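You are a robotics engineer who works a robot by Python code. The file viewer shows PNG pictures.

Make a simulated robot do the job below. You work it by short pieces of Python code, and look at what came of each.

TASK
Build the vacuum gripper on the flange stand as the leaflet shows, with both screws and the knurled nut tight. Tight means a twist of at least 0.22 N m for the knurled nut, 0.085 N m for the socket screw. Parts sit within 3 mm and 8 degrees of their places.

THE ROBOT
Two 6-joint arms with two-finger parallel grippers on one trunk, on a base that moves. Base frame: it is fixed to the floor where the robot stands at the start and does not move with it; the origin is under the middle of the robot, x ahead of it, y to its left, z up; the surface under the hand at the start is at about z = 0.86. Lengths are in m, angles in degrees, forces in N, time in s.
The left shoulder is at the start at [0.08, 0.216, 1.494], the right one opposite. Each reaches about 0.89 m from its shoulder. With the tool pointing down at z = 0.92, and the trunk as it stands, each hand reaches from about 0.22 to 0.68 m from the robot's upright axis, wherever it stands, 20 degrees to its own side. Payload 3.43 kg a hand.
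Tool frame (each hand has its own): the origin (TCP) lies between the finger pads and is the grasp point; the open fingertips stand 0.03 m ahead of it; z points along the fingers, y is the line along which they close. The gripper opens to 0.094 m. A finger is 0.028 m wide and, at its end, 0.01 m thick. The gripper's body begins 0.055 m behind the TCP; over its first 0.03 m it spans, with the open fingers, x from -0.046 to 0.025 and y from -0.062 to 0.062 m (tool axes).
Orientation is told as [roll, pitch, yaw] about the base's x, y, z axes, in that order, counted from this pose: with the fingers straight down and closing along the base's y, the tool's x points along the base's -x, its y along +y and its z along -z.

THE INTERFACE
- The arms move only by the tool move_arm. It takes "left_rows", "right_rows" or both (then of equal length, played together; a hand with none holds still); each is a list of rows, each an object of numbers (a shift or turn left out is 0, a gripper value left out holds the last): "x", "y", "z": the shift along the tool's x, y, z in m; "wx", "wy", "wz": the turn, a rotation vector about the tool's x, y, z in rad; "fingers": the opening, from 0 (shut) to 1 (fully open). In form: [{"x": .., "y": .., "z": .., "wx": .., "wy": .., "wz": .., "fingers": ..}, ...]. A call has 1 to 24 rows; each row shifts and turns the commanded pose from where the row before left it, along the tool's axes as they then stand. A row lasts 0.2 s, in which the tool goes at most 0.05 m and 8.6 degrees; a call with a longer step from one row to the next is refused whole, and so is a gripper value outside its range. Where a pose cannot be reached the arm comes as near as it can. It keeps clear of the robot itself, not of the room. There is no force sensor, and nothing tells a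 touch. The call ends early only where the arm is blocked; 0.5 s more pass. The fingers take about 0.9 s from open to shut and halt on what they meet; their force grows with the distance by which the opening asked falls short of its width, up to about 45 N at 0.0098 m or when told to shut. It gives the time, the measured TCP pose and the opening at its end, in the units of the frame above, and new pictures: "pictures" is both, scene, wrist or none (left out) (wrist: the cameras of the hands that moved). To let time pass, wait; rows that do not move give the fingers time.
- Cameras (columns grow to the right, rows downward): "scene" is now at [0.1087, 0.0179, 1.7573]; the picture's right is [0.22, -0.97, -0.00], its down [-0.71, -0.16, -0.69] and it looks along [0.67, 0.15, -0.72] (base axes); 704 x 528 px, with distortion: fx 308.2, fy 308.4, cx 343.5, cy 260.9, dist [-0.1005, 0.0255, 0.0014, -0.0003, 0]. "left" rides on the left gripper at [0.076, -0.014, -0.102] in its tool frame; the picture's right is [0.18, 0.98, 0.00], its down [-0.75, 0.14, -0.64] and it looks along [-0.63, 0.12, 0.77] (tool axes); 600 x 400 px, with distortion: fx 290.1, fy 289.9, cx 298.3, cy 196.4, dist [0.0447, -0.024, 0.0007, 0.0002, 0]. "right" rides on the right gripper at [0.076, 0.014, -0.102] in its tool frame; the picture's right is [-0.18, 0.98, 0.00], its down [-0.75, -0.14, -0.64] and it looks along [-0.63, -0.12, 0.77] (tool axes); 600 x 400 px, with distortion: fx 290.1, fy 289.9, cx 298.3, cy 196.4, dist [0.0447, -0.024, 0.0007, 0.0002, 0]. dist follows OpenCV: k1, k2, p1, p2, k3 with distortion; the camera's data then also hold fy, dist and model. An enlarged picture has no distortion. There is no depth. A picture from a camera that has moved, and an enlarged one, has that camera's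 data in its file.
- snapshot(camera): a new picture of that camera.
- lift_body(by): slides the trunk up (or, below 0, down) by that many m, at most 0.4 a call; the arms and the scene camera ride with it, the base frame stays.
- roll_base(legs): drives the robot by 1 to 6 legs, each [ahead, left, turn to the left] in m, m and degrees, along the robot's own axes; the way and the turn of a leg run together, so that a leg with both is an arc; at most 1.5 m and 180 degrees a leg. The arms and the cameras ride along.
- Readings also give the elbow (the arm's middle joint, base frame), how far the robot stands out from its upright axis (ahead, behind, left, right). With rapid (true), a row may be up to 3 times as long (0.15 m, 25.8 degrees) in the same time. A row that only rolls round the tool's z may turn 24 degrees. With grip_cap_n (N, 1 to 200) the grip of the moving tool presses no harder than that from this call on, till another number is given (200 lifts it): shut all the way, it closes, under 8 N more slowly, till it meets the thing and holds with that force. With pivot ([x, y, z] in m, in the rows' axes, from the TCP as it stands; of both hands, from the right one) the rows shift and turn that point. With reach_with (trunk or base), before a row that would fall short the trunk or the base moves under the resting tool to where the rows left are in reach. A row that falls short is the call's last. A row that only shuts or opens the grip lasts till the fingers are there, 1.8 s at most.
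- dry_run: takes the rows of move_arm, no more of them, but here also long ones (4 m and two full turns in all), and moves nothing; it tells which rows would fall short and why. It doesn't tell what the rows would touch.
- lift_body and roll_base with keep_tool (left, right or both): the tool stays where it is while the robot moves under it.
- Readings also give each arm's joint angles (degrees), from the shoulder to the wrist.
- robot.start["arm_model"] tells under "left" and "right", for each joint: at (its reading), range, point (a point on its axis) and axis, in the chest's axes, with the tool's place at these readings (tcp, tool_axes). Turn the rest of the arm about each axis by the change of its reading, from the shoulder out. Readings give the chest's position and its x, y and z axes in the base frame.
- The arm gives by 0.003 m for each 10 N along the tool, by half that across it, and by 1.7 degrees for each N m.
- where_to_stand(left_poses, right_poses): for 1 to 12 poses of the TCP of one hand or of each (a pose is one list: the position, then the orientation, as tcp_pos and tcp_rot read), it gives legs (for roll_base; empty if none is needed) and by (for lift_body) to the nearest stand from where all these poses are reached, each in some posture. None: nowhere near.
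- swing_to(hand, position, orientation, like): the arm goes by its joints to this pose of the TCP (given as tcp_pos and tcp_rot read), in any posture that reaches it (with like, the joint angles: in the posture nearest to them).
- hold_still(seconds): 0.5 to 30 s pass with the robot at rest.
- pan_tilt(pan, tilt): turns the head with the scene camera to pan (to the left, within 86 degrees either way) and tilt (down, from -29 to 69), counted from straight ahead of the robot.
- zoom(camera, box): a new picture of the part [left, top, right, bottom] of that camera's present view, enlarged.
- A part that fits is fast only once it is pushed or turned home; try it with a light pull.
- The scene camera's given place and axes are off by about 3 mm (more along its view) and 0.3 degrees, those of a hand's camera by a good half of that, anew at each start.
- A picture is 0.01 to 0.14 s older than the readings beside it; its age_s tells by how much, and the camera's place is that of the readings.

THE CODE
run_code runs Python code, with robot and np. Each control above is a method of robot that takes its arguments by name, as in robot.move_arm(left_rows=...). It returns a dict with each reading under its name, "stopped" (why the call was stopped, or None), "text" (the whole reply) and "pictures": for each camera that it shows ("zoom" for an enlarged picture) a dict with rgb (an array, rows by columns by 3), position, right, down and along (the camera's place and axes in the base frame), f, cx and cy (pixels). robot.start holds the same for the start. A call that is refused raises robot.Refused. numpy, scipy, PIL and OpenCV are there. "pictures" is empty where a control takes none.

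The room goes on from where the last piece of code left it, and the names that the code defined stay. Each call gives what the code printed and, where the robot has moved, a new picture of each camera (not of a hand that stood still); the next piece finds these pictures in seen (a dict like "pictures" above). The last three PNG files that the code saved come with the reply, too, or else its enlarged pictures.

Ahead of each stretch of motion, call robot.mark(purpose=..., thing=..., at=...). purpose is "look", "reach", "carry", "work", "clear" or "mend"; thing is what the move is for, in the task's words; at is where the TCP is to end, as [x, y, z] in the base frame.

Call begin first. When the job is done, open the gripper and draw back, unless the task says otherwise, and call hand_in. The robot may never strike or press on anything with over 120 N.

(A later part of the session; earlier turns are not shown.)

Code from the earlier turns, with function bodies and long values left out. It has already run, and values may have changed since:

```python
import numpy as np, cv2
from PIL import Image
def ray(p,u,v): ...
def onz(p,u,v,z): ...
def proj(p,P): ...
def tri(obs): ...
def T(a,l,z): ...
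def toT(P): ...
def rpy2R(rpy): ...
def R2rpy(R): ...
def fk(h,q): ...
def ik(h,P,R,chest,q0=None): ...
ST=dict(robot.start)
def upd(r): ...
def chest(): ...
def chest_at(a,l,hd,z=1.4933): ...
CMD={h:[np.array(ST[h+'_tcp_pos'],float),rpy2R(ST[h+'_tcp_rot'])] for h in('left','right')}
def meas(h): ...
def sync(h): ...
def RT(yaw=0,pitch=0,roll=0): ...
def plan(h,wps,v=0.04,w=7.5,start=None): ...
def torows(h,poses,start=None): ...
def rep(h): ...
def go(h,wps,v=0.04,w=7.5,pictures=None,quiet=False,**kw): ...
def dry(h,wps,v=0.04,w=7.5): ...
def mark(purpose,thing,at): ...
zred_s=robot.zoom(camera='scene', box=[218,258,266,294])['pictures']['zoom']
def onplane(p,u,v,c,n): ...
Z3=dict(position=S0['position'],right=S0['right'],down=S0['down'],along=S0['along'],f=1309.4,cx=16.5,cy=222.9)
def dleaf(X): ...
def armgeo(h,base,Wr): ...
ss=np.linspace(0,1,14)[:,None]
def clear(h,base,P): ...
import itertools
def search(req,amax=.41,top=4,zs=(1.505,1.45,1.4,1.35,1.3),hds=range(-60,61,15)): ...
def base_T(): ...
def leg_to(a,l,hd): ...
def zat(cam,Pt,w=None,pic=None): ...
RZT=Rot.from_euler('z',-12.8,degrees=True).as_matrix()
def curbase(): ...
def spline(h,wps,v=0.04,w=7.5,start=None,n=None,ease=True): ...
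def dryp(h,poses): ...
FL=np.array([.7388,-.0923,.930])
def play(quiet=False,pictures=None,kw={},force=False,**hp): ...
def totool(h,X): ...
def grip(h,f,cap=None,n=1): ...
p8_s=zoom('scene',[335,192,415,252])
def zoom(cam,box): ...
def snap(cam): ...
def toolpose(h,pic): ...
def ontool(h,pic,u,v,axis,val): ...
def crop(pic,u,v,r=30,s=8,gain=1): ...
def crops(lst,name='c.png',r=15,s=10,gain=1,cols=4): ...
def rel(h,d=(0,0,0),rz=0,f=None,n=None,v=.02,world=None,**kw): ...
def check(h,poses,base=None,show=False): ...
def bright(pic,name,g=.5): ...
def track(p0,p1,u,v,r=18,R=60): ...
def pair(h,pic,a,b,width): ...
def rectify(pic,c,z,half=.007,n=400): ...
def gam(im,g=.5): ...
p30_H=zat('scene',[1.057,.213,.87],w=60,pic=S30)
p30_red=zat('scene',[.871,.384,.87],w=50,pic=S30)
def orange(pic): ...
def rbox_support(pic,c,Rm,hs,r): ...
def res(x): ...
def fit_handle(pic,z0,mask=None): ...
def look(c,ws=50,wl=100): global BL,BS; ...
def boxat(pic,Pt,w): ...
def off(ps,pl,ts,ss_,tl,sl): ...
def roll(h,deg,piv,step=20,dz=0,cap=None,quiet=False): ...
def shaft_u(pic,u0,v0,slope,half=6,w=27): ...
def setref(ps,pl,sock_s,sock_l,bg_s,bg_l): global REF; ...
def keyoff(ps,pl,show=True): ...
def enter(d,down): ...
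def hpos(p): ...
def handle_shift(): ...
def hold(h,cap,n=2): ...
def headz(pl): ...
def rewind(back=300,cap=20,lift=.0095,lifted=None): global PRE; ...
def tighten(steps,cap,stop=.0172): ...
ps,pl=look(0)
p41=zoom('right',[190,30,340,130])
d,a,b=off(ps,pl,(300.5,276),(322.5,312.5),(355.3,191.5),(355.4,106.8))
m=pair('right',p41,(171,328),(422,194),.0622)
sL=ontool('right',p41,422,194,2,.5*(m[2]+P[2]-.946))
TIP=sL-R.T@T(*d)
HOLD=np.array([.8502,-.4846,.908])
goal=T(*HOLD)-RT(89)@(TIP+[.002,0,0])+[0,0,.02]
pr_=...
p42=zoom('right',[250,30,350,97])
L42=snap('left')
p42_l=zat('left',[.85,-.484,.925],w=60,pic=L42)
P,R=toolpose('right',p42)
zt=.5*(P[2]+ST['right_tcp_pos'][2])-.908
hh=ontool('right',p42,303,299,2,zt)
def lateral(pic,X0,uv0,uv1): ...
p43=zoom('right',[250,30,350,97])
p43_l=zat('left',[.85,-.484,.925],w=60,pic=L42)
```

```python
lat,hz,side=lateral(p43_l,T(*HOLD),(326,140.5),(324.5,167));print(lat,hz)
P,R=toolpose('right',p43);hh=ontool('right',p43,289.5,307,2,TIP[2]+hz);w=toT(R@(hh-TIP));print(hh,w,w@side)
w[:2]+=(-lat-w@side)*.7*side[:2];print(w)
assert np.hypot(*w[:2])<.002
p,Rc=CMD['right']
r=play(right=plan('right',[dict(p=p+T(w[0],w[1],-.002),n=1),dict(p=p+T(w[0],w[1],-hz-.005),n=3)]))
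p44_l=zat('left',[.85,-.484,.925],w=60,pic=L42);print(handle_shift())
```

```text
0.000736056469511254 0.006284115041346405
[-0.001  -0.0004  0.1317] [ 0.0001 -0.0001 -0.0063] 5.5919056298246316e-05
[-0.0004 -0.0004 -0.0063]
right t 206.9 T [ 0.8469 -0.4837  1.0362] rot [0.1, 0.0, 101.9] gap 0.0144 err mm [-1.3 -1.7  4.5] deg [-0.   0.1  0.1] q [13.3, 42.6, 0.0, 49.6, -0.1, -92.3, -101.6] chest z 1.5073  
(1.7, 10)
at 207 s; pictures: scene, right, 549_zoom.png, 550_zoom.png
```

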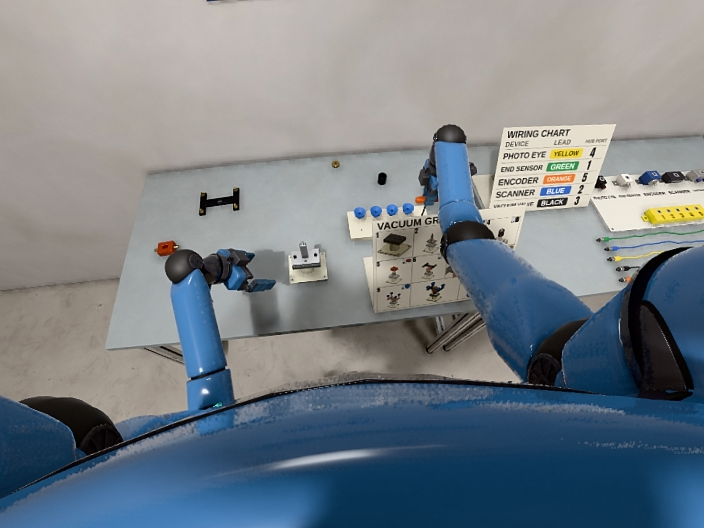

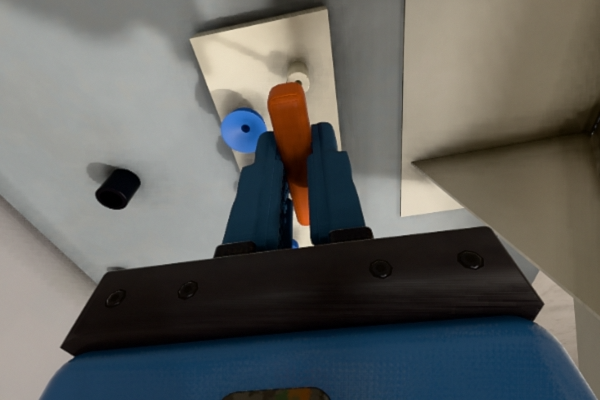

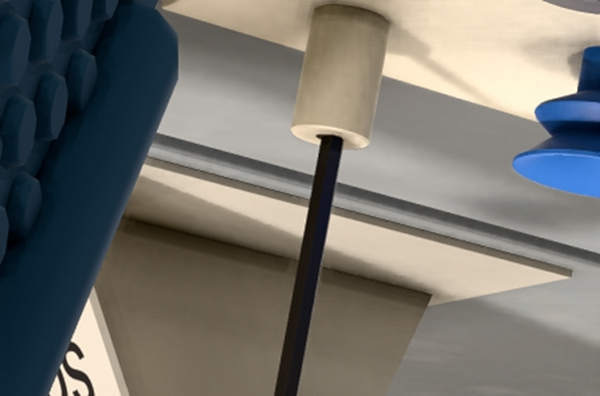

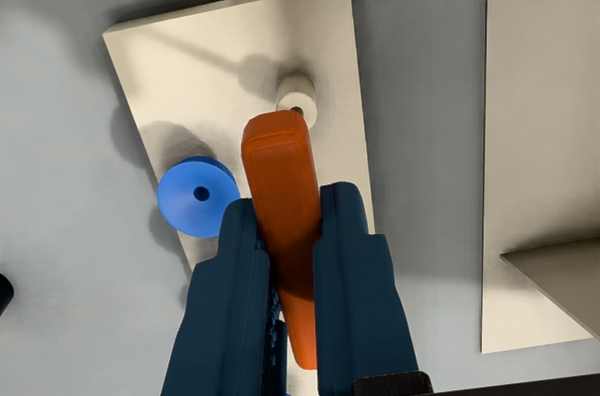

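```python
p44=zoom('right',[250,30,350,97])
crops([(p44_l,330,137),(p44,290,320)],r=45,s=6,gain=1.6)
P,R=toolpose('right',p44)
for v in (318,320,322): print(ontool('right',p44,289,v,2,TIP[2]))
```

```text
[-0.0003 -0.0004  0.1254]
[-0.0005 -0.0004  0.1254]
[-0.0008 -0.0005  0.1254]
at 207 s; pictures: c.png
```

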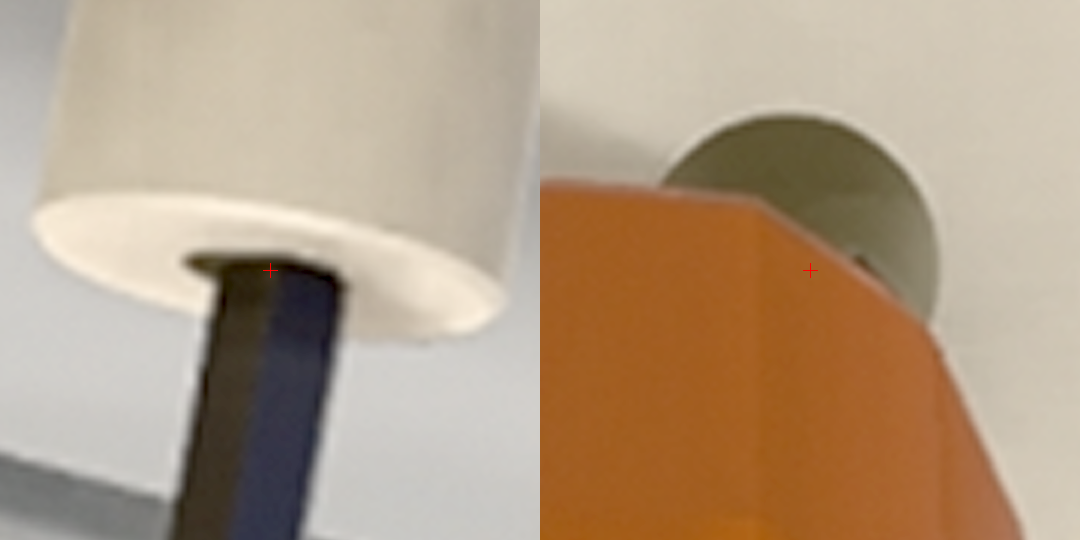

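```python
mark('mend','hex key',T(.848,-.486,1.01))
p,Rc=CMD['right']
r=play(right=plan('right',[dict(p=p+T(0,0,.0065),n=1),dict(p=p+T(.0003,-.0023,.0065),n=2)]))
p45=zoom('right',[250,30,350,97]);p45_l=zat('left',[.85,-.484,.925],w=60,pic=L42)
crops([(p45_l,330,137),(p45,290,330)],r=45,s=6,gain=1.6)
```

```text
right t 207.9 T [ 0.8469 -0.4854  1.0385] rot [0.3, 0.0, 101.9] gap 0.0144 err mm [-1.6 -1.1  0.3] deg [-0.1  0.3  0.1] q [13.4, 42.5, 0.0, 50.5, -0.1, -93.1, -101.7] chest z 1.5063
at 208 s; pictures: scene, c.png
```

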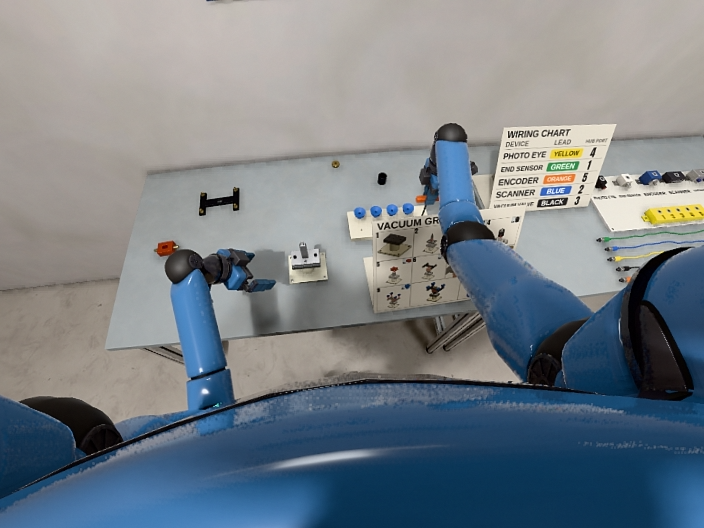

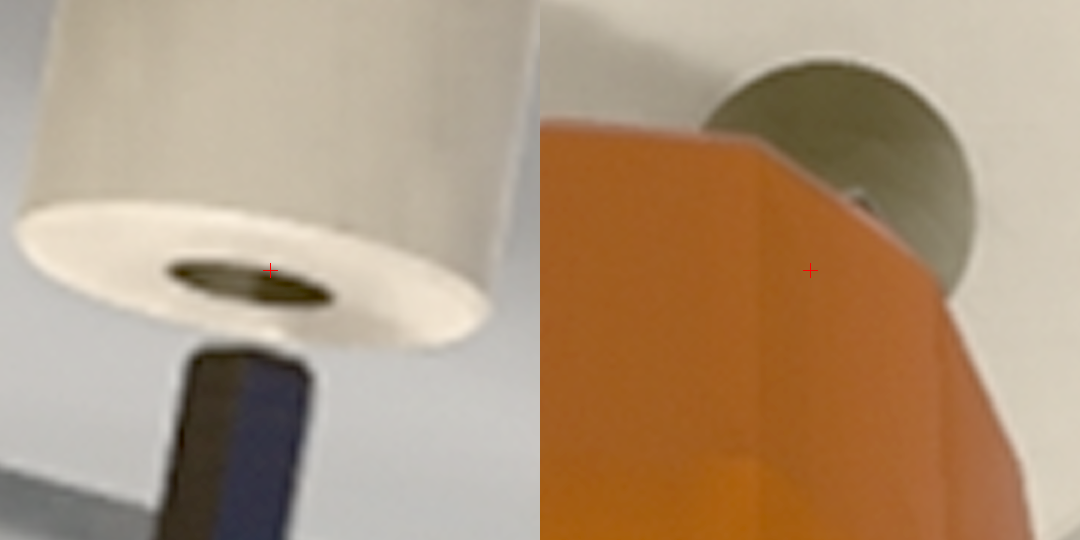

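```python
p,Rc=CMD['right']
r=play(right=plan('right',[dict(p=p+T(-.0002,-.0009,-.0005),n=1),dict(p=p+T(-.0002,-.0009,-.007),n=3)]))
p46=zoom('right',[250,30,350,97]);p46_l=zat('left',[.85,-.484,.925],w=60,pic=L42)
crops([(p46_l,330,137),(p46,290,340)],r=45,s=6,gain=1.6)
```

```text
right t 209.0 T [ 0.8479 -0.4861  1.032 ] rot [0.3, 0.0, 101.9] gap 0.0144 err mm [-0.4 -0.9  0.8] deg [-0.1  0.3  0.1] q [13.6, 42.7, 0.0, 48.8, 0.0, -91.6, -101.9] chest z 1.5063
at 209 s; pictures: scene, right, c.png
```

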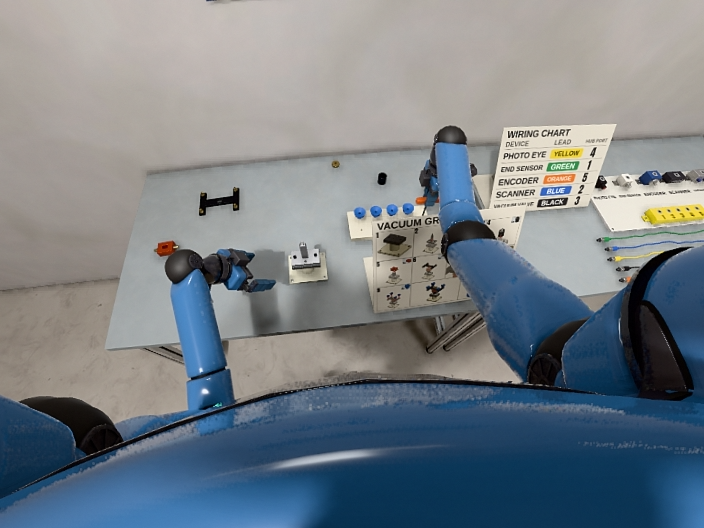

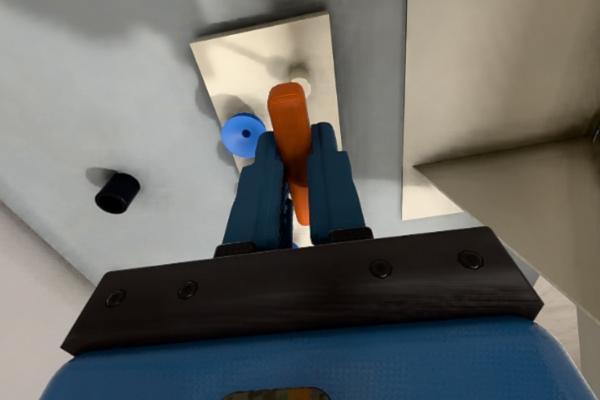

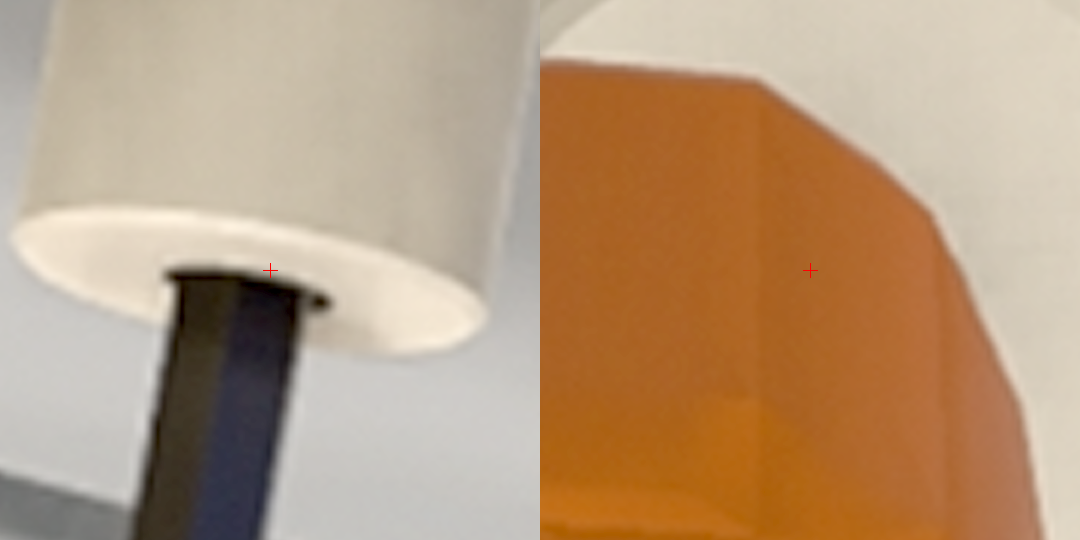

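```python
mark('carry','hex key',T(.848,-.486,1.009))
r=rel('right',(0,0,.0228),n=4)
print(handle_shift())
mark('clear','hex key',T(.848,-.486,1.05))
r=grip('right',.45)
S47=snap('scene');p47=zoom('right',[180,20,420,240])
p47r=zat('scene',[.871,.384,.875],w=50,pic=S47)
Image.fromarray(p30_red['rgb']).save('red.png');Image.fromarray(p47r['rgb']).save('red2.png');Image.fromarray(p30_H['rgb']).save('H.png')
```

```text
right t 210.4 T [ 0.8469 -0.4861  1.008 ] rot [0.2, -0.1, 101.9] gap 0.0144 err mm [-1.4 -0.9 -0.4] deg [0.1 0.2 0.1] q [13.7, 43.3, 0.0, 43.4, 0.1, -86.8, -102.0] chest z 1.5063  
(1.7, 10)
right t 211.3 T [ 0.8466 -0.4873  1.0088] rot [0.1, 0.0, 101.8] gap 0.0426 err mm [-1.7 -2.   0.4] deg [-0.   0.1  0. ] q [13.7, 43.2, 0.0, 43.6, -0.1, -86.9, -101.9] chest z 1.5063
at 211 s; pictures: scene, right, red.png, red2.png, H.png
```

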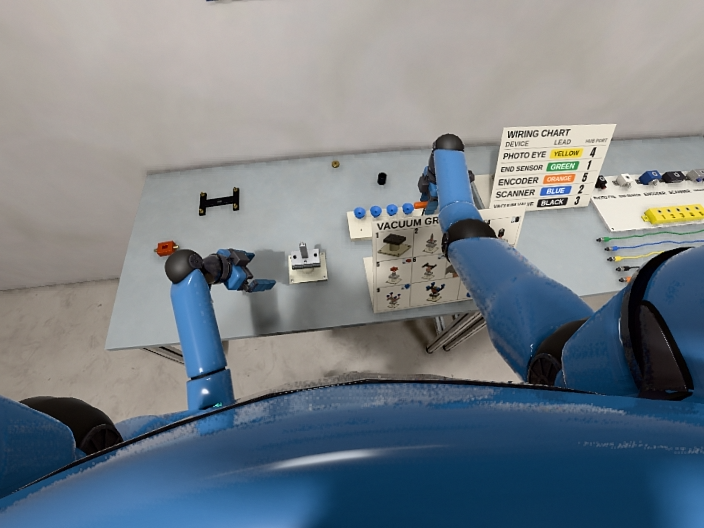

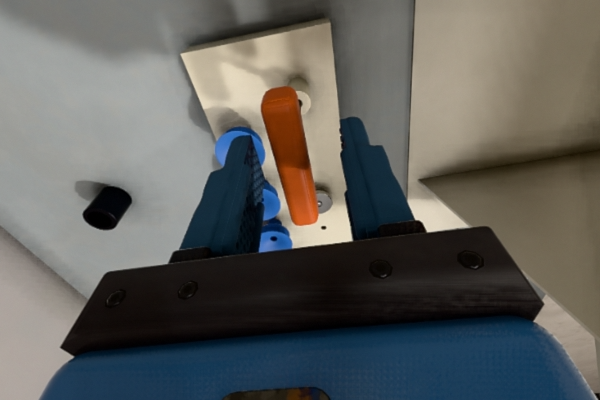

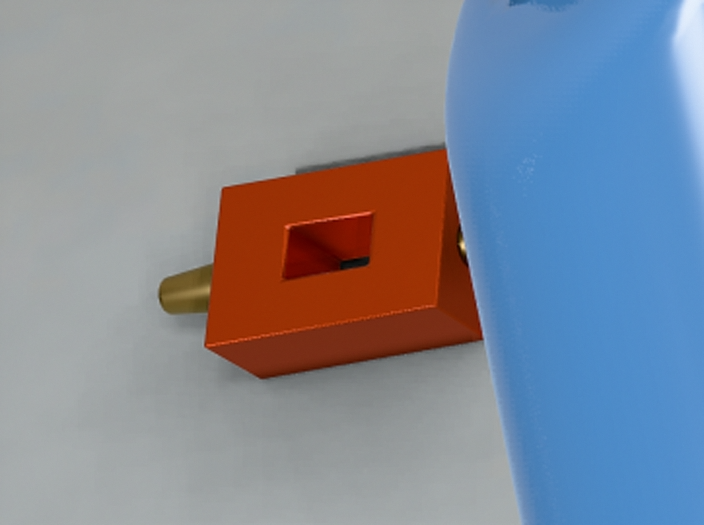

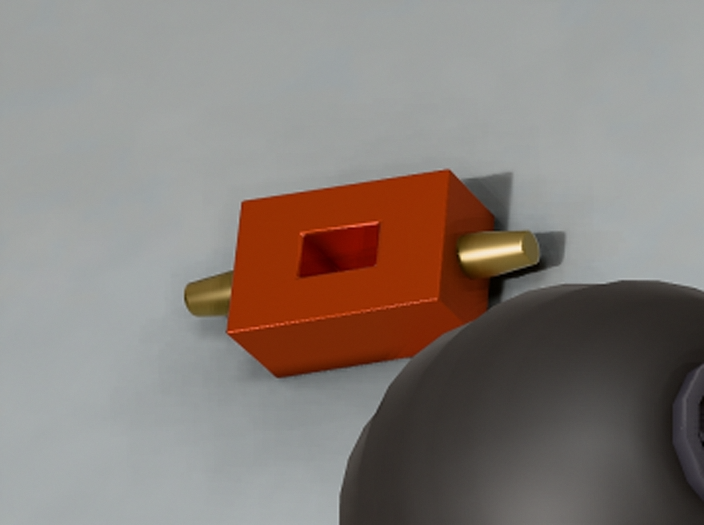

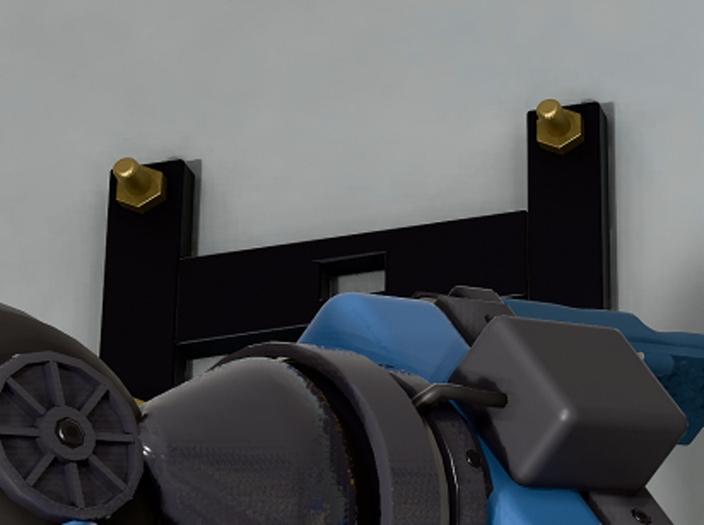

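```python
C={}
for k,(a,b,c) in dict(FL=((221,187),(242,201),(263,196)),NL=((205,346),(227,332),(237,305)),NR=((437,305),(438,298),(432,295)),FR=(None,(449,169),(454,186)),hFL=((287,225),(302,233),(313,227)),hFR=((375,212),(380,222),(386,225)),hNR=((369,265),(376,265),(380,262)),hNL=((281,281),(298,278),(306,265)),bNL=((261,379),(278,378),(257,362))).items():
    ob=[(p47r,*b),(zred_s,*c)]+([(p30_red,*a)] if a else []);X,e=tri(ob);C[k]=toT(X);print(k,C[k],e)
p47H=zat('scene',[1.057,.213,.87],w=60,pic=S47)
p47s=zat('scene',[1.12,-.32,.88],w=80,pic=S47)
L47=snap('left');p47c=zat('left',[.9025,-.34,.9],w=100,pic=L47)
```

```text
FL [0.8874 0.4102 0.8848] [0.0007, 0.0009, 0.0002]
NL [0.8472 0.4068 0.8861] [0.0007, 0.0007, 0.0001]
NR [0.8505 0.3553 0.8863] [0.0006, 0.0005, 0.0002]
FR [0.8891 0.3577 0.8869] [0.0006, 0.0006]
hFL [0.8756 0.3934 0.885 ] [0.0005, 0.0005, 0.0001]
hFR [0.8763 0.3737 0.8851] [0.0008, 0.0005, 0.0004]
hNR [0.8624 0.3722 0.8862] [0.0008, 0.0008, 0.0001]
hNL [0.861  0.3916 0.8864] [0.0005, 0.0006, 0.0002]
bNL [0.8476 0.4075 0.8616] [0.0005, 0.0004, 0.0001]
at 211 s; pictures: 571_zoom.png, 572_zoom.png, 574_zoom.png
```

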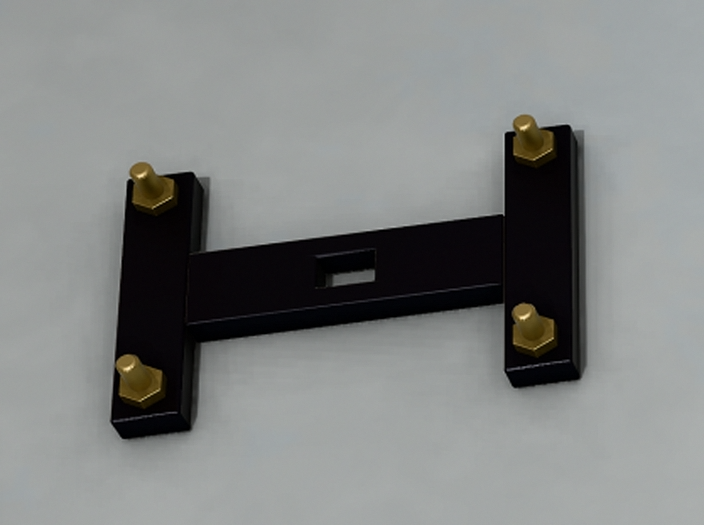

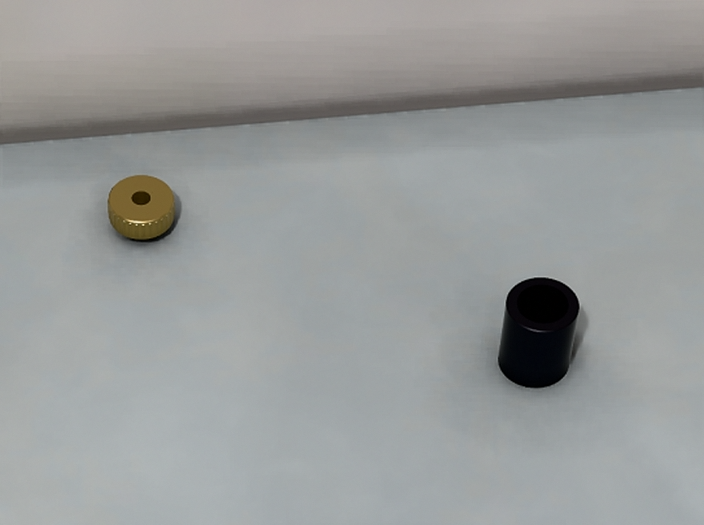

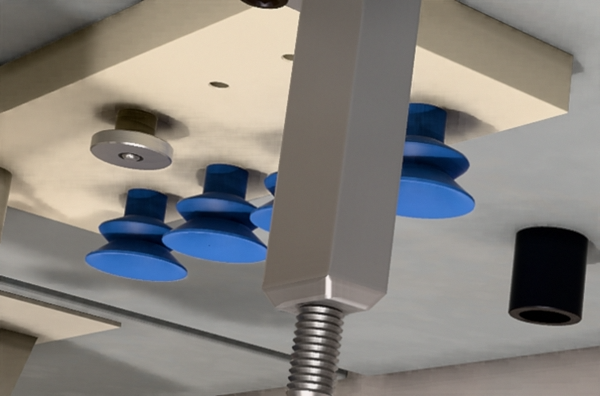

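```python
def side(pic,X0,uv):
    o=np.array(pic['position']);hd=(X0-o)[:2];hd/=np.linalg.norm(hd);n=np.array([*hd,0]);s=np.array([-hd[1],hd[0],0]);a=onplane(pic,*uv,X0,n);return round((a-X0)@s,4),round(a[2],4)
print('washer',[side(p47c,T(.849,-.374,.89),uv) for uv in ((90,148),(172,163),(92,137),(174,151),(116,117),(157,124))])
print('cup3',[side(p47c,T(.902,-.3955,.9),uv) for uv in ((162,238),(269,257),(176,203),(258,217),(205,168),(249,175),(203,190),(190,222))])
print('sleeve',[side(p47c,T(1.072,-.398,.88),uv) for uv in ((509,311),(581,319),(516,235),(588,243))])
print('sleeve top',toT(tri([(p47s,542,304),(p47c,545,315),(p8_s,565,238)])[0]),'nut',toT(tri([(p47s,141,198),(p8_s,111,100),(Z3,234,67)])[0]))
Hb={k:toT(onz(p47H,*v,.884)) for k,v in dict(FL=(139,169),FR=(523,121),NR=(523,310),NL=(126,362)).items()};print(Hb,np.mean(list(Hb.values()),0))
print([toT(onz(p47H,*v,.868)) for v in ((315,256),(376,248),(375,281),(315,289),(189,254),(503,214),(503,288),(187,326))])
def dbox(X,c,hs): return np.linalg.norm(np.maximum(np.abs(np.atleast_2d(X)-c)-hs,0),axis=1)
HP=np.array([[x,y,z] for x in(-.046,-.01,.025) for y in(-.062,-.03,0,.03,.062) for z in(-.055,-.085)]+[[x,y,z] for x in(.06,.095) for y in(-.035,0,.035) for z in(-.085,-.13)])
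def ev(h,base,P,yaw,tilt):
    Rt=RZT@RT(yaw,-tilt);P=np.array(P);Wr=P-.205*Rt[:,2];g=armgeo(h,base,Wr)
    if g is None: return None
    S,E,fa,az,d,r=g
    if -az*(1 if h=='left' else -1)>62 or abs(az)>100 or d<.24: return None
    a=np.radians(az+base[2]);f=np.radians(fa+6.6);u=np.array([np.sin(f)*np.cos(a),np.sin(f)*np.sin(a),-np.cos(f)])
    j6=np.degrees(np.arccos(u@Rt[:,2]))
    X=P+HP@Rt.T
    cl=min(dleaf(S+ss*(E-S)).min()-.06,dleaf(E+ss*(Wr-E)).min()-.044,dleaf(X).min(),dleaf(P+ss*(Wr-P)).min()-.045)
    return cl,j6,r,dbox(X,np.array([.85,-.485,.986]),np.array([.012,.038,.01])).min()
CUPS=[(.9036,-.2848),(.9027,-.3402),(.9018,-.3955),(.901,-.451)]
BARB=[(FL[0]+i*.04,FL[1]+j*.0625) for i in(1,-1) for j in(1,-1)]
res=[]
for h in('left','right'):
  for b in itertools.product((.2,.25,.3,.35,.395),np.arange(-.35,.25,.05),(-45,-30,-15,0,15,30),(1.505,1.46)):
    for tilt in (0,15,25,35):
        ok=True
        for B in BARB:
            j=[e[1] for e in (ev(h,b,(*B,1.085),y,tilt) for y in ((0,) if tilt==0 else range(-90,91,30))) if e]
            if not j or min(j)>111: ok=False;break
        if not ok: continue
        m=[]
        for c in CUPS+[(.849,-.374)]:
            o=[(min(e[0],e[3]+.02),y) for y in range(-120,61,30) for e in [ev(h,b,(*c,.925),y,tilt)] if e and e[1]<110]
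            if not o: break
            m.append(max(o))
        if len(m)==5: res.append((round(min(x[0] for x in m),3),h,tuple(np.round(b,3).tolist()),tilt,[(round(float(x[0]),3),x[1]) for x in m]))
res.sort(reverse=True)
for x in res[:14]: print(x)
```

```text
washer [(np.float64(-0.0099), np.float64(0.8927)), (np.float64(0.018), np.float64(0.8931)), (np.float64(-0.0099), np.float64(0.8887)), (np.float64(0.0181), np.float64(0.8887)), (np.float64(-0.0031), np.float64(0.8801)), (np.float64(0.011), np.float64(0.8801))]
cup3 [(np.float64(-0.0171), np.float64(0.908)), (np.float64(0.0225), np.float64(0.9094)), (np.float64(-0.014), np.float64(0.8941)), (np.float64(0.0165), np.float64(0.8948)), (np.float64(-0.0054), np.float64(0.879)), (np.float64(0.011), np.float64(0.8792)), (np.float64(-0.0049), np.float64(0.8876)), (np.float64(-0.0079), np.float64(0.9005))]
sleeve [(np.float64(-0.0135), np.float64(0.8934)), (np.float64(0.0176), np.float64(0.894)), (np.float64(-0.0137), np.float64(0.8591)), (np.float64(0.0179), np.float64(0.8598))]
sleeve top [ 1.074  -0.3979  0.8933] nut [ 1.1776 -0.2326  0.876 ]
{'FL': array([1.0941, 0.2801, 0.884 ]), 'FR': array([1.0988, 0.1554, 0.884 ]), 'NR': array([1.0187, 0.1522, 0.884 ]), 'NL': array([1.0137, 0.2769, 0.884 ])} [1.0563 0.2162 0.884 ]
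[array([1.0638, 0.2269, 0.868 ]), array([1.0647, 0.2071, 0.868 ]), array([1.0507, 0.2066, 0.868 ]), array([1.0498, 0.2259, 0.868 ]), array([1.07  , 0.2683, 0.868 ]), array([1.0739, 0.166 , 0.868 ]), array([1.0424, 0.1647, 0.868 ]), array([1.0396, 0.2664, 0.868 ])]
(np.float64(0.019), 'right', (0.3, -0.1, -15.0, 1.505), 15, [(0.021, 60), (0.023, 60), (0.019, -60), (0.02, -60), (0.019, -120)])
(np.float64(0.018), 'right', (0.3, -0.15, -15.0, 1.505), 15, [(0.024, 60), (0.029, -60), (0.02, 60), (0.018, -60), (0.022, -120)])
(np.float64(0.016), 'right', (0.35, -0.0, -15.0, 1.505), 35, [(0.063, -90), (0.031, -90), (0.016, -90), (0.02, -90), (0.026, -120)])
(np.float64(0.015), 'right', (0.25, -0.2, 0.0, 1.505), 15, [(0.02, 60), (0.027, -60), (0.015, -60), (0.015, 60), (0.018, -120)])
(np.float64(0.015), 'left', (0.2, -0.35, -30.0, 1.505), 35, [(0.064, -90), (0.033, -90), (0.015, -90), (0.02, -90), (0.024, -120)])
(np.float64(0.014), 'right', (0.25, -0.0, 15.0, 1.505), 35, [(0.066, -90), (0.034, -90), (0.014, -90), (0.02, -90), (0.022, -120)])
(np.float64(0.013), 'right', (0.25, -0.15, 0.0, 1.505), 15, [(0.031, -60), (0.017, -60), (0.016, 60), (0.02, 60), (0.013, -120)])
(np.float64(0.013), 'right', (0.2, -0.05, 15.0, 1.505), 15, [(0.022, -60), (0.013, -60), (0.02, -60), (0.015, -30), (0.016, -120)])
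(np.float64(0.012), 'right', (0.395, 0.05, -30.0, 1.505), 15, [(0.047, -90), (0.037, -90), (0.019, 30), (0.019, -30), (0.012, -120)])
(np.float64(0.012), 'right', (0.35, -0.05, -15.0, 1.505), 35, [(0.019, -60), (0.025, -90), (0.012, -90), (0.014, -90), (0.022, -120)])
(np.float64(0.012), 'right', (0.3, -0.05, -15.0, 1.505), 15, [(0.028, -60), (0.02, -60), (0.021, -60), (0.012, -30), (0.022, -120)])
(np.float64(0.012), 'right', (0.25, -0.1, 0.0, 1.505), 15, [(0.021, -60), (0.017, 60), (0.02, 60), (0.017, -60), (0.012, -120)])
(np.float64(0.012), 'left', (0.35, -0.35, 15.0, 1.46), 35, [(0.079, -90), (0.043, -90), (0.014, -90), (0.012, -90), (0.02, -120)])
(np.float64(0.011), 'right', (0.2, -0.1, 15.0, 1.505), 15, [(0.018, -60), (0.018, 60), (0.013, -60), (0.02, -60), (0.011, -120)])
at 211 s; pictures: none, as the robot has not moved
```

```python
res=[]
for h in('left','right'):
  for b3 in itertools.product((.25,.3,.35,.395),np.arange(-.3,.3,.05),(-45,-30,-15,0,15,30,45)):
    for tilt in (0,20,30,40):
        ok=True;js=[]
        for B in BARB:
            j=[(e[1],y) for y in ((0,) if tilt==0 else range(-120,121,30)) for e in [ev(h,(*b3,1.505),(*B,1.08),y,tilt)] if e and e[0]>.03]
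            if not j or min(j)[0]>110: ok=False;break
            js.append(min(j)[1])
        if not ok: continue
        m=[]
        for c in CUPS+[(.849,-.374)]:
            o=[(min(e[0],e[3]+.02,.045)+.05*(z-1.505),min(e[0],e[3]+.02),y,z) for z in (1.505,1.46,1.42,1.38,1.34,1.30) for y in ((-120,-90,-60,-30,0) if h=='left' else (-120,-90,-60,-30,0,30,60)) for e in [ev(h,(*b3,z),(*c,.925),y,tilt)] if e and e[1]<110]
            if not o: break
            m.append(max(o))
        if len(m)==5: res.append((round(float(min(x[0] for x in m)),3),h,tuple(np.round(b3,3).tolist()),tilt,[(round(float(x[1]),3),x[2],x[3]) for x in m],js))
res.sort(reverse=True)
for x in res[:16]: print(x)
```

```text
(0.027, 'right', (0.35, 0.2, 0.0), 40, [(0.125, -90, 1.505), (0.09, -90, 1.505), (0.053, -90, 1.46), (0.037, -120, 1.3), (0.049, -90, 1.505)], [-30, -30, 60, 30])
(0.019, 'left', (0.395, -0.25, 15.0), 40, [(0.123, -90, 1.505), (0.089, -90, 1.505), (0.05, -90, 1.46), (0.029, -120, 1.3), (0.046, -90, 1.505)], [-30, -30, -60, -90])
(0.018, 'right', (0.395, 0.2, -15.0), 40, [(0.121, -90, 1.505), (0.087, -90, 1.505), (0.048, -90, 1.46), (0.028, -120, 1.3), (0.044, -90, 1.505)], [-30, -30, -60, 30])
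(0.017, 'right', (0.35, 0.1, -15.0), 20, [(0.061, -90, 1.505), (0.05, -120, 1.46), (0.017, 30, 1.505), (0.02, -90, 1.46), (0.019, -120, 1.505)], [0, 0, 30, 0])
(0.016, 'right', (0.395, 0.2, -15.0), 30, [(0.103, -90, 1.505), (0.072, -90, 1.505), (0.046, -120, 1.3), (0.016, -60, 1.505), (0.057, -120, 1.505)], [0, -30, -60, 30])
(0.016, 'right', (0.395, 0.15, -15.0), 20, [(0.084, -120, 1.505), (0.041, -90, 1.505), (0.039, -120, 1.46), (0.02, -60, 1.505), (0.016, -120, 1.505)], [0, 0, 60, -60])
(0.014, 'right', (0.25, -0.15, 0.0), 20, [(0.024, -60, 1.505), (0.016, -90, 1.46), (0.022, -120, 1.42), (0.019, 60, 1.505), (0.028, -120, 1.505)], [30, 30, 30, 30])
(0.014, 'left', (0.25, -0.0, -45.0), 40, [(0.154, -90, 1.505), (0.074, -60, 1.505), (0.072, -90, 1.42), (0.021, -90, 1.38), (0.069, -90, 1.505)], [-60, -30, -90, -90])
(0.012, 'right', (0.25, 0.2, 45.0), 40, [(0.156, -90, 1.505), (0.075, -60, 1.505), (0.072, -90, 1.42), (0.021, -60, 1.34), (0.07, -90, 1.505)], [-60, -30, -90, -90])
(0.012, 'right', (0.25, 0.2, 45.0), 30, [(0.138, -90, 1.505), (0.067, -60, 1.505), (0.059, -90, 1.42), (0.02, -90, 1.34), (0.055, -90, 1.505)], [-30, -30, -90, -60])
(0.012, 'right', (0.25, 0.2, 15.0), 40, [(0.099, -60, 1.505), (0.056, -60, 1.505), (0.056, -90, 1.42), (0.021, -90, 1.34), (0.051, -90, 1.505)], [0, -30, -60, 0])
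(0.012, 'left', (0.395, -0.15, 15.0), 40, [(0.11, -60, 1.505), (0.068, -60, 1.505), (0.072, -90, 1.38), (0.021, -90, 1.34), (0.063, -90, 1.46)], [-30, -30, 30, -60])
(0.012, 'left', (0.3, -0.1, -15.0), 40, [(0.151, -90, 1.505), (0.07, -60, 1.505), (0.072, -90, 1.42), (0.021, -90, 1.34), (0.066, -90, 1.505)], [0, -30, -90, 0])
(0.012, 'left', (0.3, -0.2, 0.0), 40, [(0.099, -60, 1.505), (0.056, -60, 1.505), (0.054, -90, 1.38), (0.02, -90, 1.34), (0.05, -90, 1.46)], [0, -30, -60, 0])
(0.011, 'right', (0.35, -0.0, -15.0), 30, [(0.051, -90, 1.505), (0.023, -90, 1.505), (0.014, -90, 1.505), (0.02, -90, 1.505), (0.011, -120, 1.505)], [30, 0, 30, 30])
(0.011, 'right', (0.3, -0.2, 0.0), 30, [(0.017, -90, 1.46), (0.015, -120, 1.42), (0.017, -90, 1.505), (0.027, -120, 1.46), (0.017, -120, 1.505)], [30, 0, 60, 30])
at 211 s; pictures: none, as the robot has not moved
```

```python
SL=np.array([1.073,-.398])
sync('right');CMD['right'][1]=RT(89);p0=CMD['right'][0]
pr_=spline('right',[dict(p=p0+[0,0,.04]),dict(p=T(.87,-.46,1.075),R=RT(55,-5),f=.6),dict(p=T(.885,-.42,1.075),R=RT(-6,-20),f=.6)],w=8.2)
check('right',pr_)
for a in (.19,.24,.29,.34,.39): check('right',[(pr_[-1][0]+T(a-.189,.02*(a-.189)/.2,0),pr_[-1][1],None)],base=(a,-.14+.02*(a-.189)/.2,.6,1.507))
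mark('reach','sleeve',T(*SL,.90))
r=play(right=pr_)
r=upd(robot.roll_base(legs=[leg_to(.392,-.12,.6)]));print(base_T());sync('left');sync('right');rep('right');rep('left')
S48=snap('scene');R48=snap('right')
p48_f=zat('scene',[FL[0],FL[1],.98],w=50,pic=S48);p48_d=zat('scene',[.85,-.45,.95],w=70,pic=S48);p48_r=zat('right',[*SL,.885],w=130,pic=R48)
```

```text
right n 14 arm clear 0.070@0 hand clear 0.044@10 max j6 97@2 max r 0.647 ikerr 0.0000@1 j7 -102..0
right n 1 arm clear 0.072@0 hand clear 0.046@0 max j6 84@0 max r 0.598 ikerr 0.0000@0 j7 -0..-0
right n 1 arm clear 0.059@0 hand clear 0.089@0 max j6 84@0 max r 0.598 ikerr 0.0000@0 j7 -0..-0
right n 1 arm clear 0.044@0 hand clear 0.136@0 max j6 84@0 max r 0.598 ikerr 0.0000@0 j7 -0..-0
right n 1 arm clear 0.048@0 hand clear 0.185@0 max j6 84@0 max r 0.598 ikerr 0.0000@0 j7 -0..-0
right n 1 arm clear 0.040@0 hand clear 0.234@0 max j6 84@0 max r 0.598 ikerr 0.0000@0 j7 -0..-0
right t 214.4 T [ 0.8858 -0.4191  1.0754] rot [-0.2, -19.7, 6.4] gap 0.0568 err mm [0.8 0.9 0.4] deg [-0.2  0.3 -0.5] q [6.7, 33.7, 0.0, 70.6, -0.2, -84.5, 0.4] chest z 1.5063  
[ 0.3925 -0.1252  0.2   ]
right t 217.2 T [ 1.0869 -0.4057  1.0772] rot [-0.1, -19.8, 6.4] gap 0.0568 err mm [0. 0. 0.] deg [0. 0. 0.] q [6.7, 33.7, 0.0, 70.6, -0.2, -84.6, 0.2] chest z 1.5059  
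left t 217.2 T [0.8663 0.0507 1.0339] rot [0.3, -35.3, -45.7] gap 0.0939 err mm [0. 0. 0.] deg [0. 0. 0.] q [9.5, -2.0, 0.0, 109.0, 32.4, -91.8, -62.8] chest z 1.5059
at 217 s; pictures: scene, right, left, 580_zoom.png, 581_zoom.png, 582_zoom.png
```

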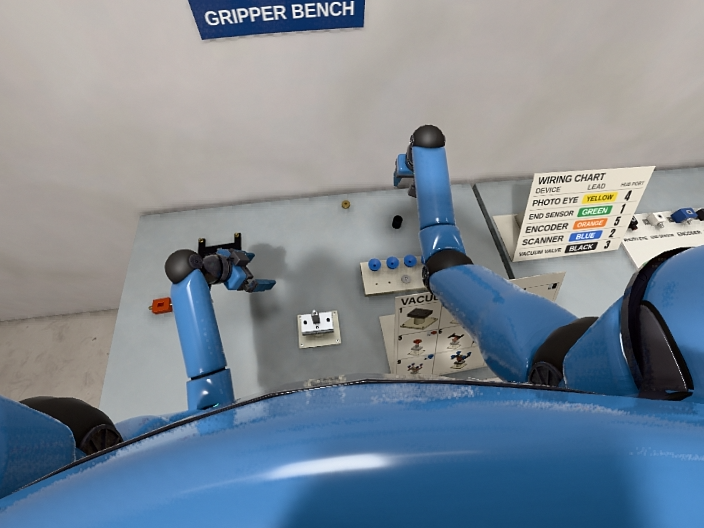

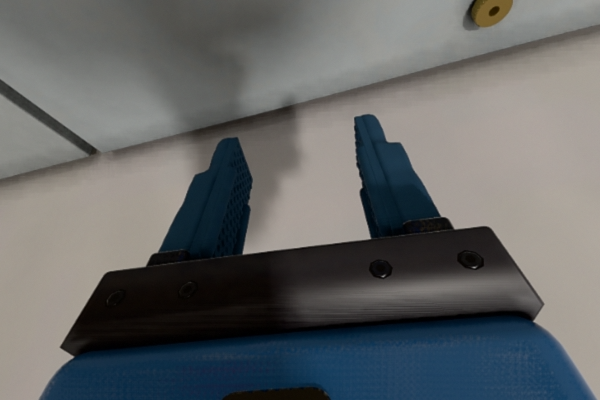

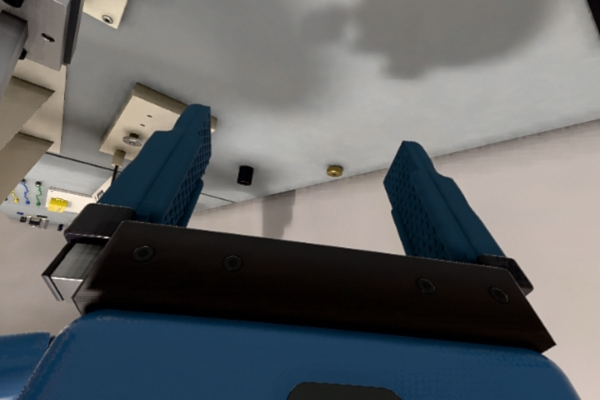

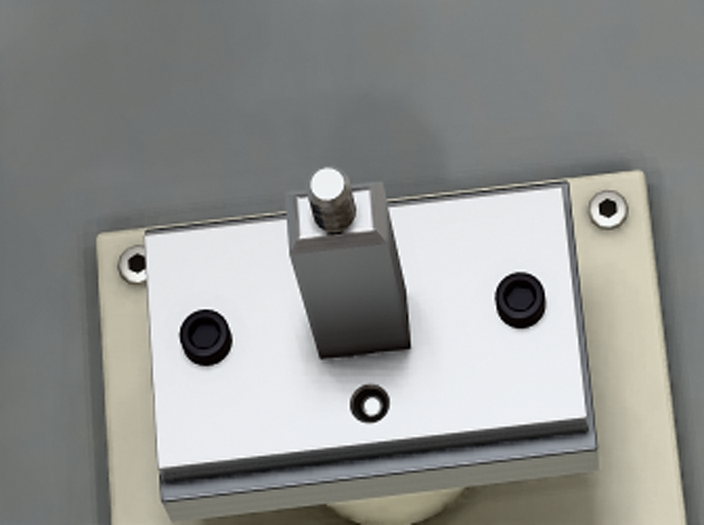

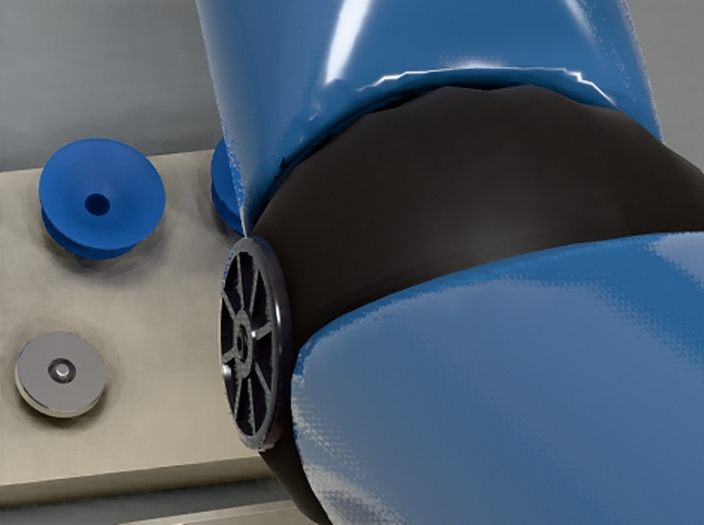

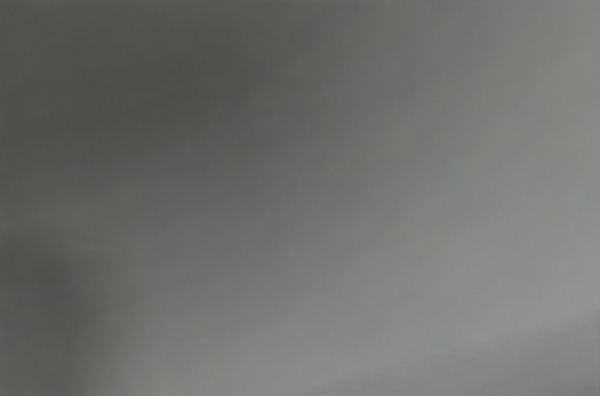

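```python
Rg=RT(-6,-20);G=T(*SL,.894)-Rg@np.array([-.004,0,.008]);print(toT(G))
pr_=spline('right',[dict(p=G-Rg[:,2]*.045,R=Rg)])
check('right',pr_+[(G,Rg,None)])
r=play(right=pr_)
p49=zat('right',[*SL,.885],w=150);bright(p49,'g.png',.6)
print(dry('right',[dict(p=G,R=Rg,n=3)]))
```

```text
[ 1.0665 -0.3973  0.9001]
right n 6 arm clear 0.005@4 hand clear 0.214@2 max j6 82@0 max r 0.671 ikerr 0.0000@4 j7 0..0
right t 218.7 T [ 1.0523 -0.3954  0.9411] rot [-0.2, -20.1, 6.8] gap 0.0568 err mm [ 1.   0.4 -1.3] deg [-0.2 -0.1 -0.1] q [5.9, 27.1, 0.0, 57.2, -0.4, -64.2, 0.6] chest z 1.5059  
every row is in reach
None
at 219 s; pictures: scene, right, g.png
```

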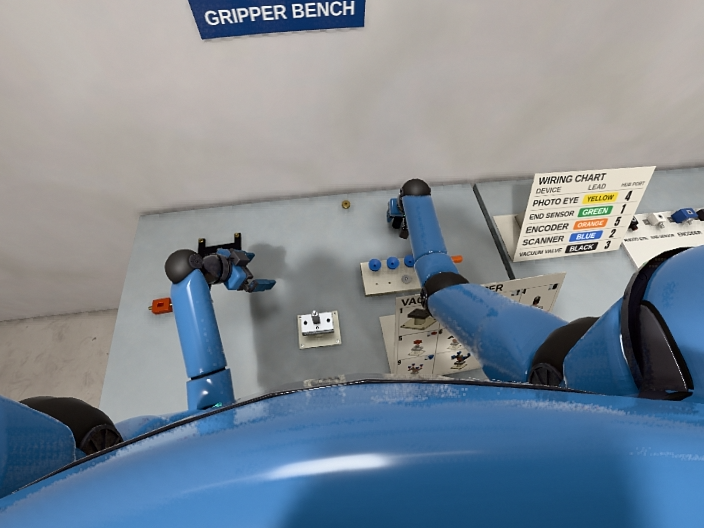

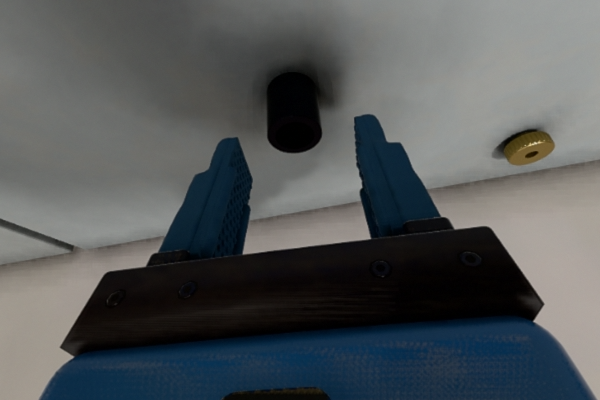

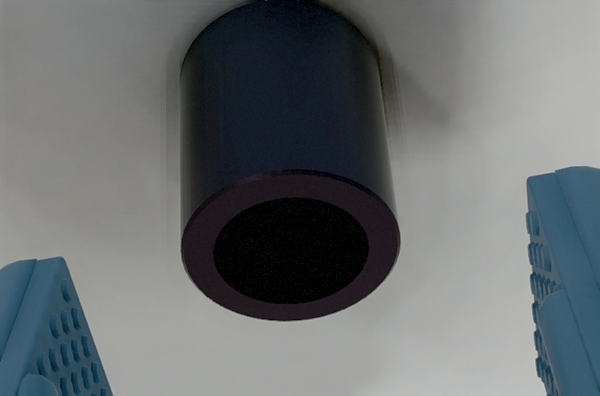

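```python
print(toT(ST['right_elbow']),dleaf(toT(ST['right_elbow'])))
top=onz(p49,291,248,.894);print(toT(top),'dia',np.linalg.norm(onz(p49,181,248,.894)-onz(p49,401,240,.894)),'bore',np.linalg.norm(onz(p49,214,254,.894)-onz(p49,369,245,.894)))
P,R=toolpose('right',p49);s=R.T@(top-P);print(s)
dlt=s-np.array([-.005,.0003,.008]);G=CMD['right'][0]+CMD['right'][1]@dlt;print(toT(G))
pr_=plan('right',[dict(p=G,n=3)]);check('right',pr_,show=True)
def gate(h,poses,m=.02):
    o=check(h,poses);assert o[:,0].min()>m and o[:,1].min()>m and o[:,4].max()<.001,'too close'
    return poses
for wps in ([dict(p=G+T(.035,0,.05)),dict(p=T(1.12,-.33,1.05),R=RT(5,-20)),dict(p=T(1.07,-.18,1.15),R=RT(20,-20)),dict(p=T(.90,-.07,1.14),R=RT(35,-20)),dict(p=T(FL[0]-.005,FL[1]-.004,1.08),R=RT(42,-20))],):
    pc=spline('right',wps,start=(G,Rg));check('right',pc,show=True)
```

```text
[ 0.6691 -0.3566  1.201 ] [0.0869]
[ 1.0736 -0.3999  0.894 ] dia 0.0324018613928928 bore 0.022975193433668835
[-0.0041 -0.0032  0.0522]
[ 1.0651 -0.4006  0.9006]
right n 3 arm clear 0.009@0 hand clear 0.228@0 max j6 61@0 max r 0.668 ikerr 0.0000@2 j7 -0..0
[[ 0.0093  0.2277 61.1606  0.6432  0.      0.091  -0.0295]
 [ 0.0176  0.2329 56.9218  0.6554  0.     -0.0551  0.0213]
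 [ 0.0307  0.2388 51.8229  0.6677  0.     -0.2093  0.0773]]
right n 20 arm clear 0.034@11 hand clear 0.079@19 max j6 107@15 max r 0.670 ikerr 0.0000@12 j7 -6..1
[[  0.0515   0.2546  53.0656   0.6701   0.      -0.2756   0.1005]
 [  0.0632   0.2598  57.8046   0.6662   0.       0.0557  -0.0175]
 [  0.0564   0.2579  65.1624   0.6525   0.      -2.4921   0.8575]
 [  0.0573   0.2618  71.0379   0.6415   0.      -3.8099   1.3054]
 [  0.0626   0.2664  75.4813   0.6344   0.      -4.9404   1.6991]
 [  0.066    0.2696  79.8565   0.6258   0.      -5.5831   1.9394]
 [  0.0647   0.2683  85.1124   0.6119   0.      -5.5552   1.97  ]
 [  0.0615   0.2658  90.1086   0.5964   0.      -5.2743   1.9243]
 [  0.0567   0.262   94.0519   0.5815   0.      -5.118    1.9214]
 [  0.0493   0.2529  96.3649   0.5687   0.      -5.4111   2.0702]
 [  0.04     0.2387  98.364    0.5528   0.      -5.3254   2.0756]
 [  0.0344   0.2225 100.5776   0.5327   0.      -4.7523   1.8961]
 [  0.0364   0.2001 102.6822   0.5107   0.      -3.9391   1.6116]
 [  0.0458   0.1793 104.5137   0.4881   0.      -3.19     1.3375]
 [  0.055    0.1601 106.0241   0.4658   0.      -2.846    1.2185]
 [  0.0618   0.1398 106.8049   0.4435   0.      -1.6994   0.7426]
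 [  0.069    0.1178 106.5167   0.4212   0.      -0.7908   0.3541]
 [  0.0829   0.0969 105.117    0.3992   0.      -0.0596   0.0429]
 [  0.101    0.0833 102.5364   0.378    0.       0.5522  -0.206 ]
 [  0.1078   0.0794 100.7789   0.3679   0.       0.8329  -0.3136]]
at 219 s; pictures: none, as the robot has not moved
```

```python
r=play(right=plan('right',[dict(p=G,n=3,f=.48)]))
p50=zoom('right',[200,60,400,260])
r=grip('right',0,cap=25)
p51=zoom('right',[200,60,400,260]);bright(p50,'g0.png',.6);bright(p51,'g.png',.6)
```

```text
right t 219.9 T [ 1.0679 -0.4001  0.8996] rot [-0.1, -20.0, 6.8] gap 0.0448 err mm [ 2.8  0.5 -1. ] deg [-0.1 -0.  -0. ] q [6.4, 35.2, 0.0, 35.3, -0.2, -50.6, 0.1] chest z 1.5059  
right t 221.1 T [ 1.0676 -0.4     0.8991] rot [-0.2, -19.9, 6.8] gap 0.0304 err mm [ 2.5  0.7 -1.5] deg [-0.2  0.1 -0.1] q [6.4, 35.2, 0.0, 35.4, -0.2, -50.7, 0.1] chest z 1.5059
at 221 s; pictures: scene, right, g0.png, g.png
```

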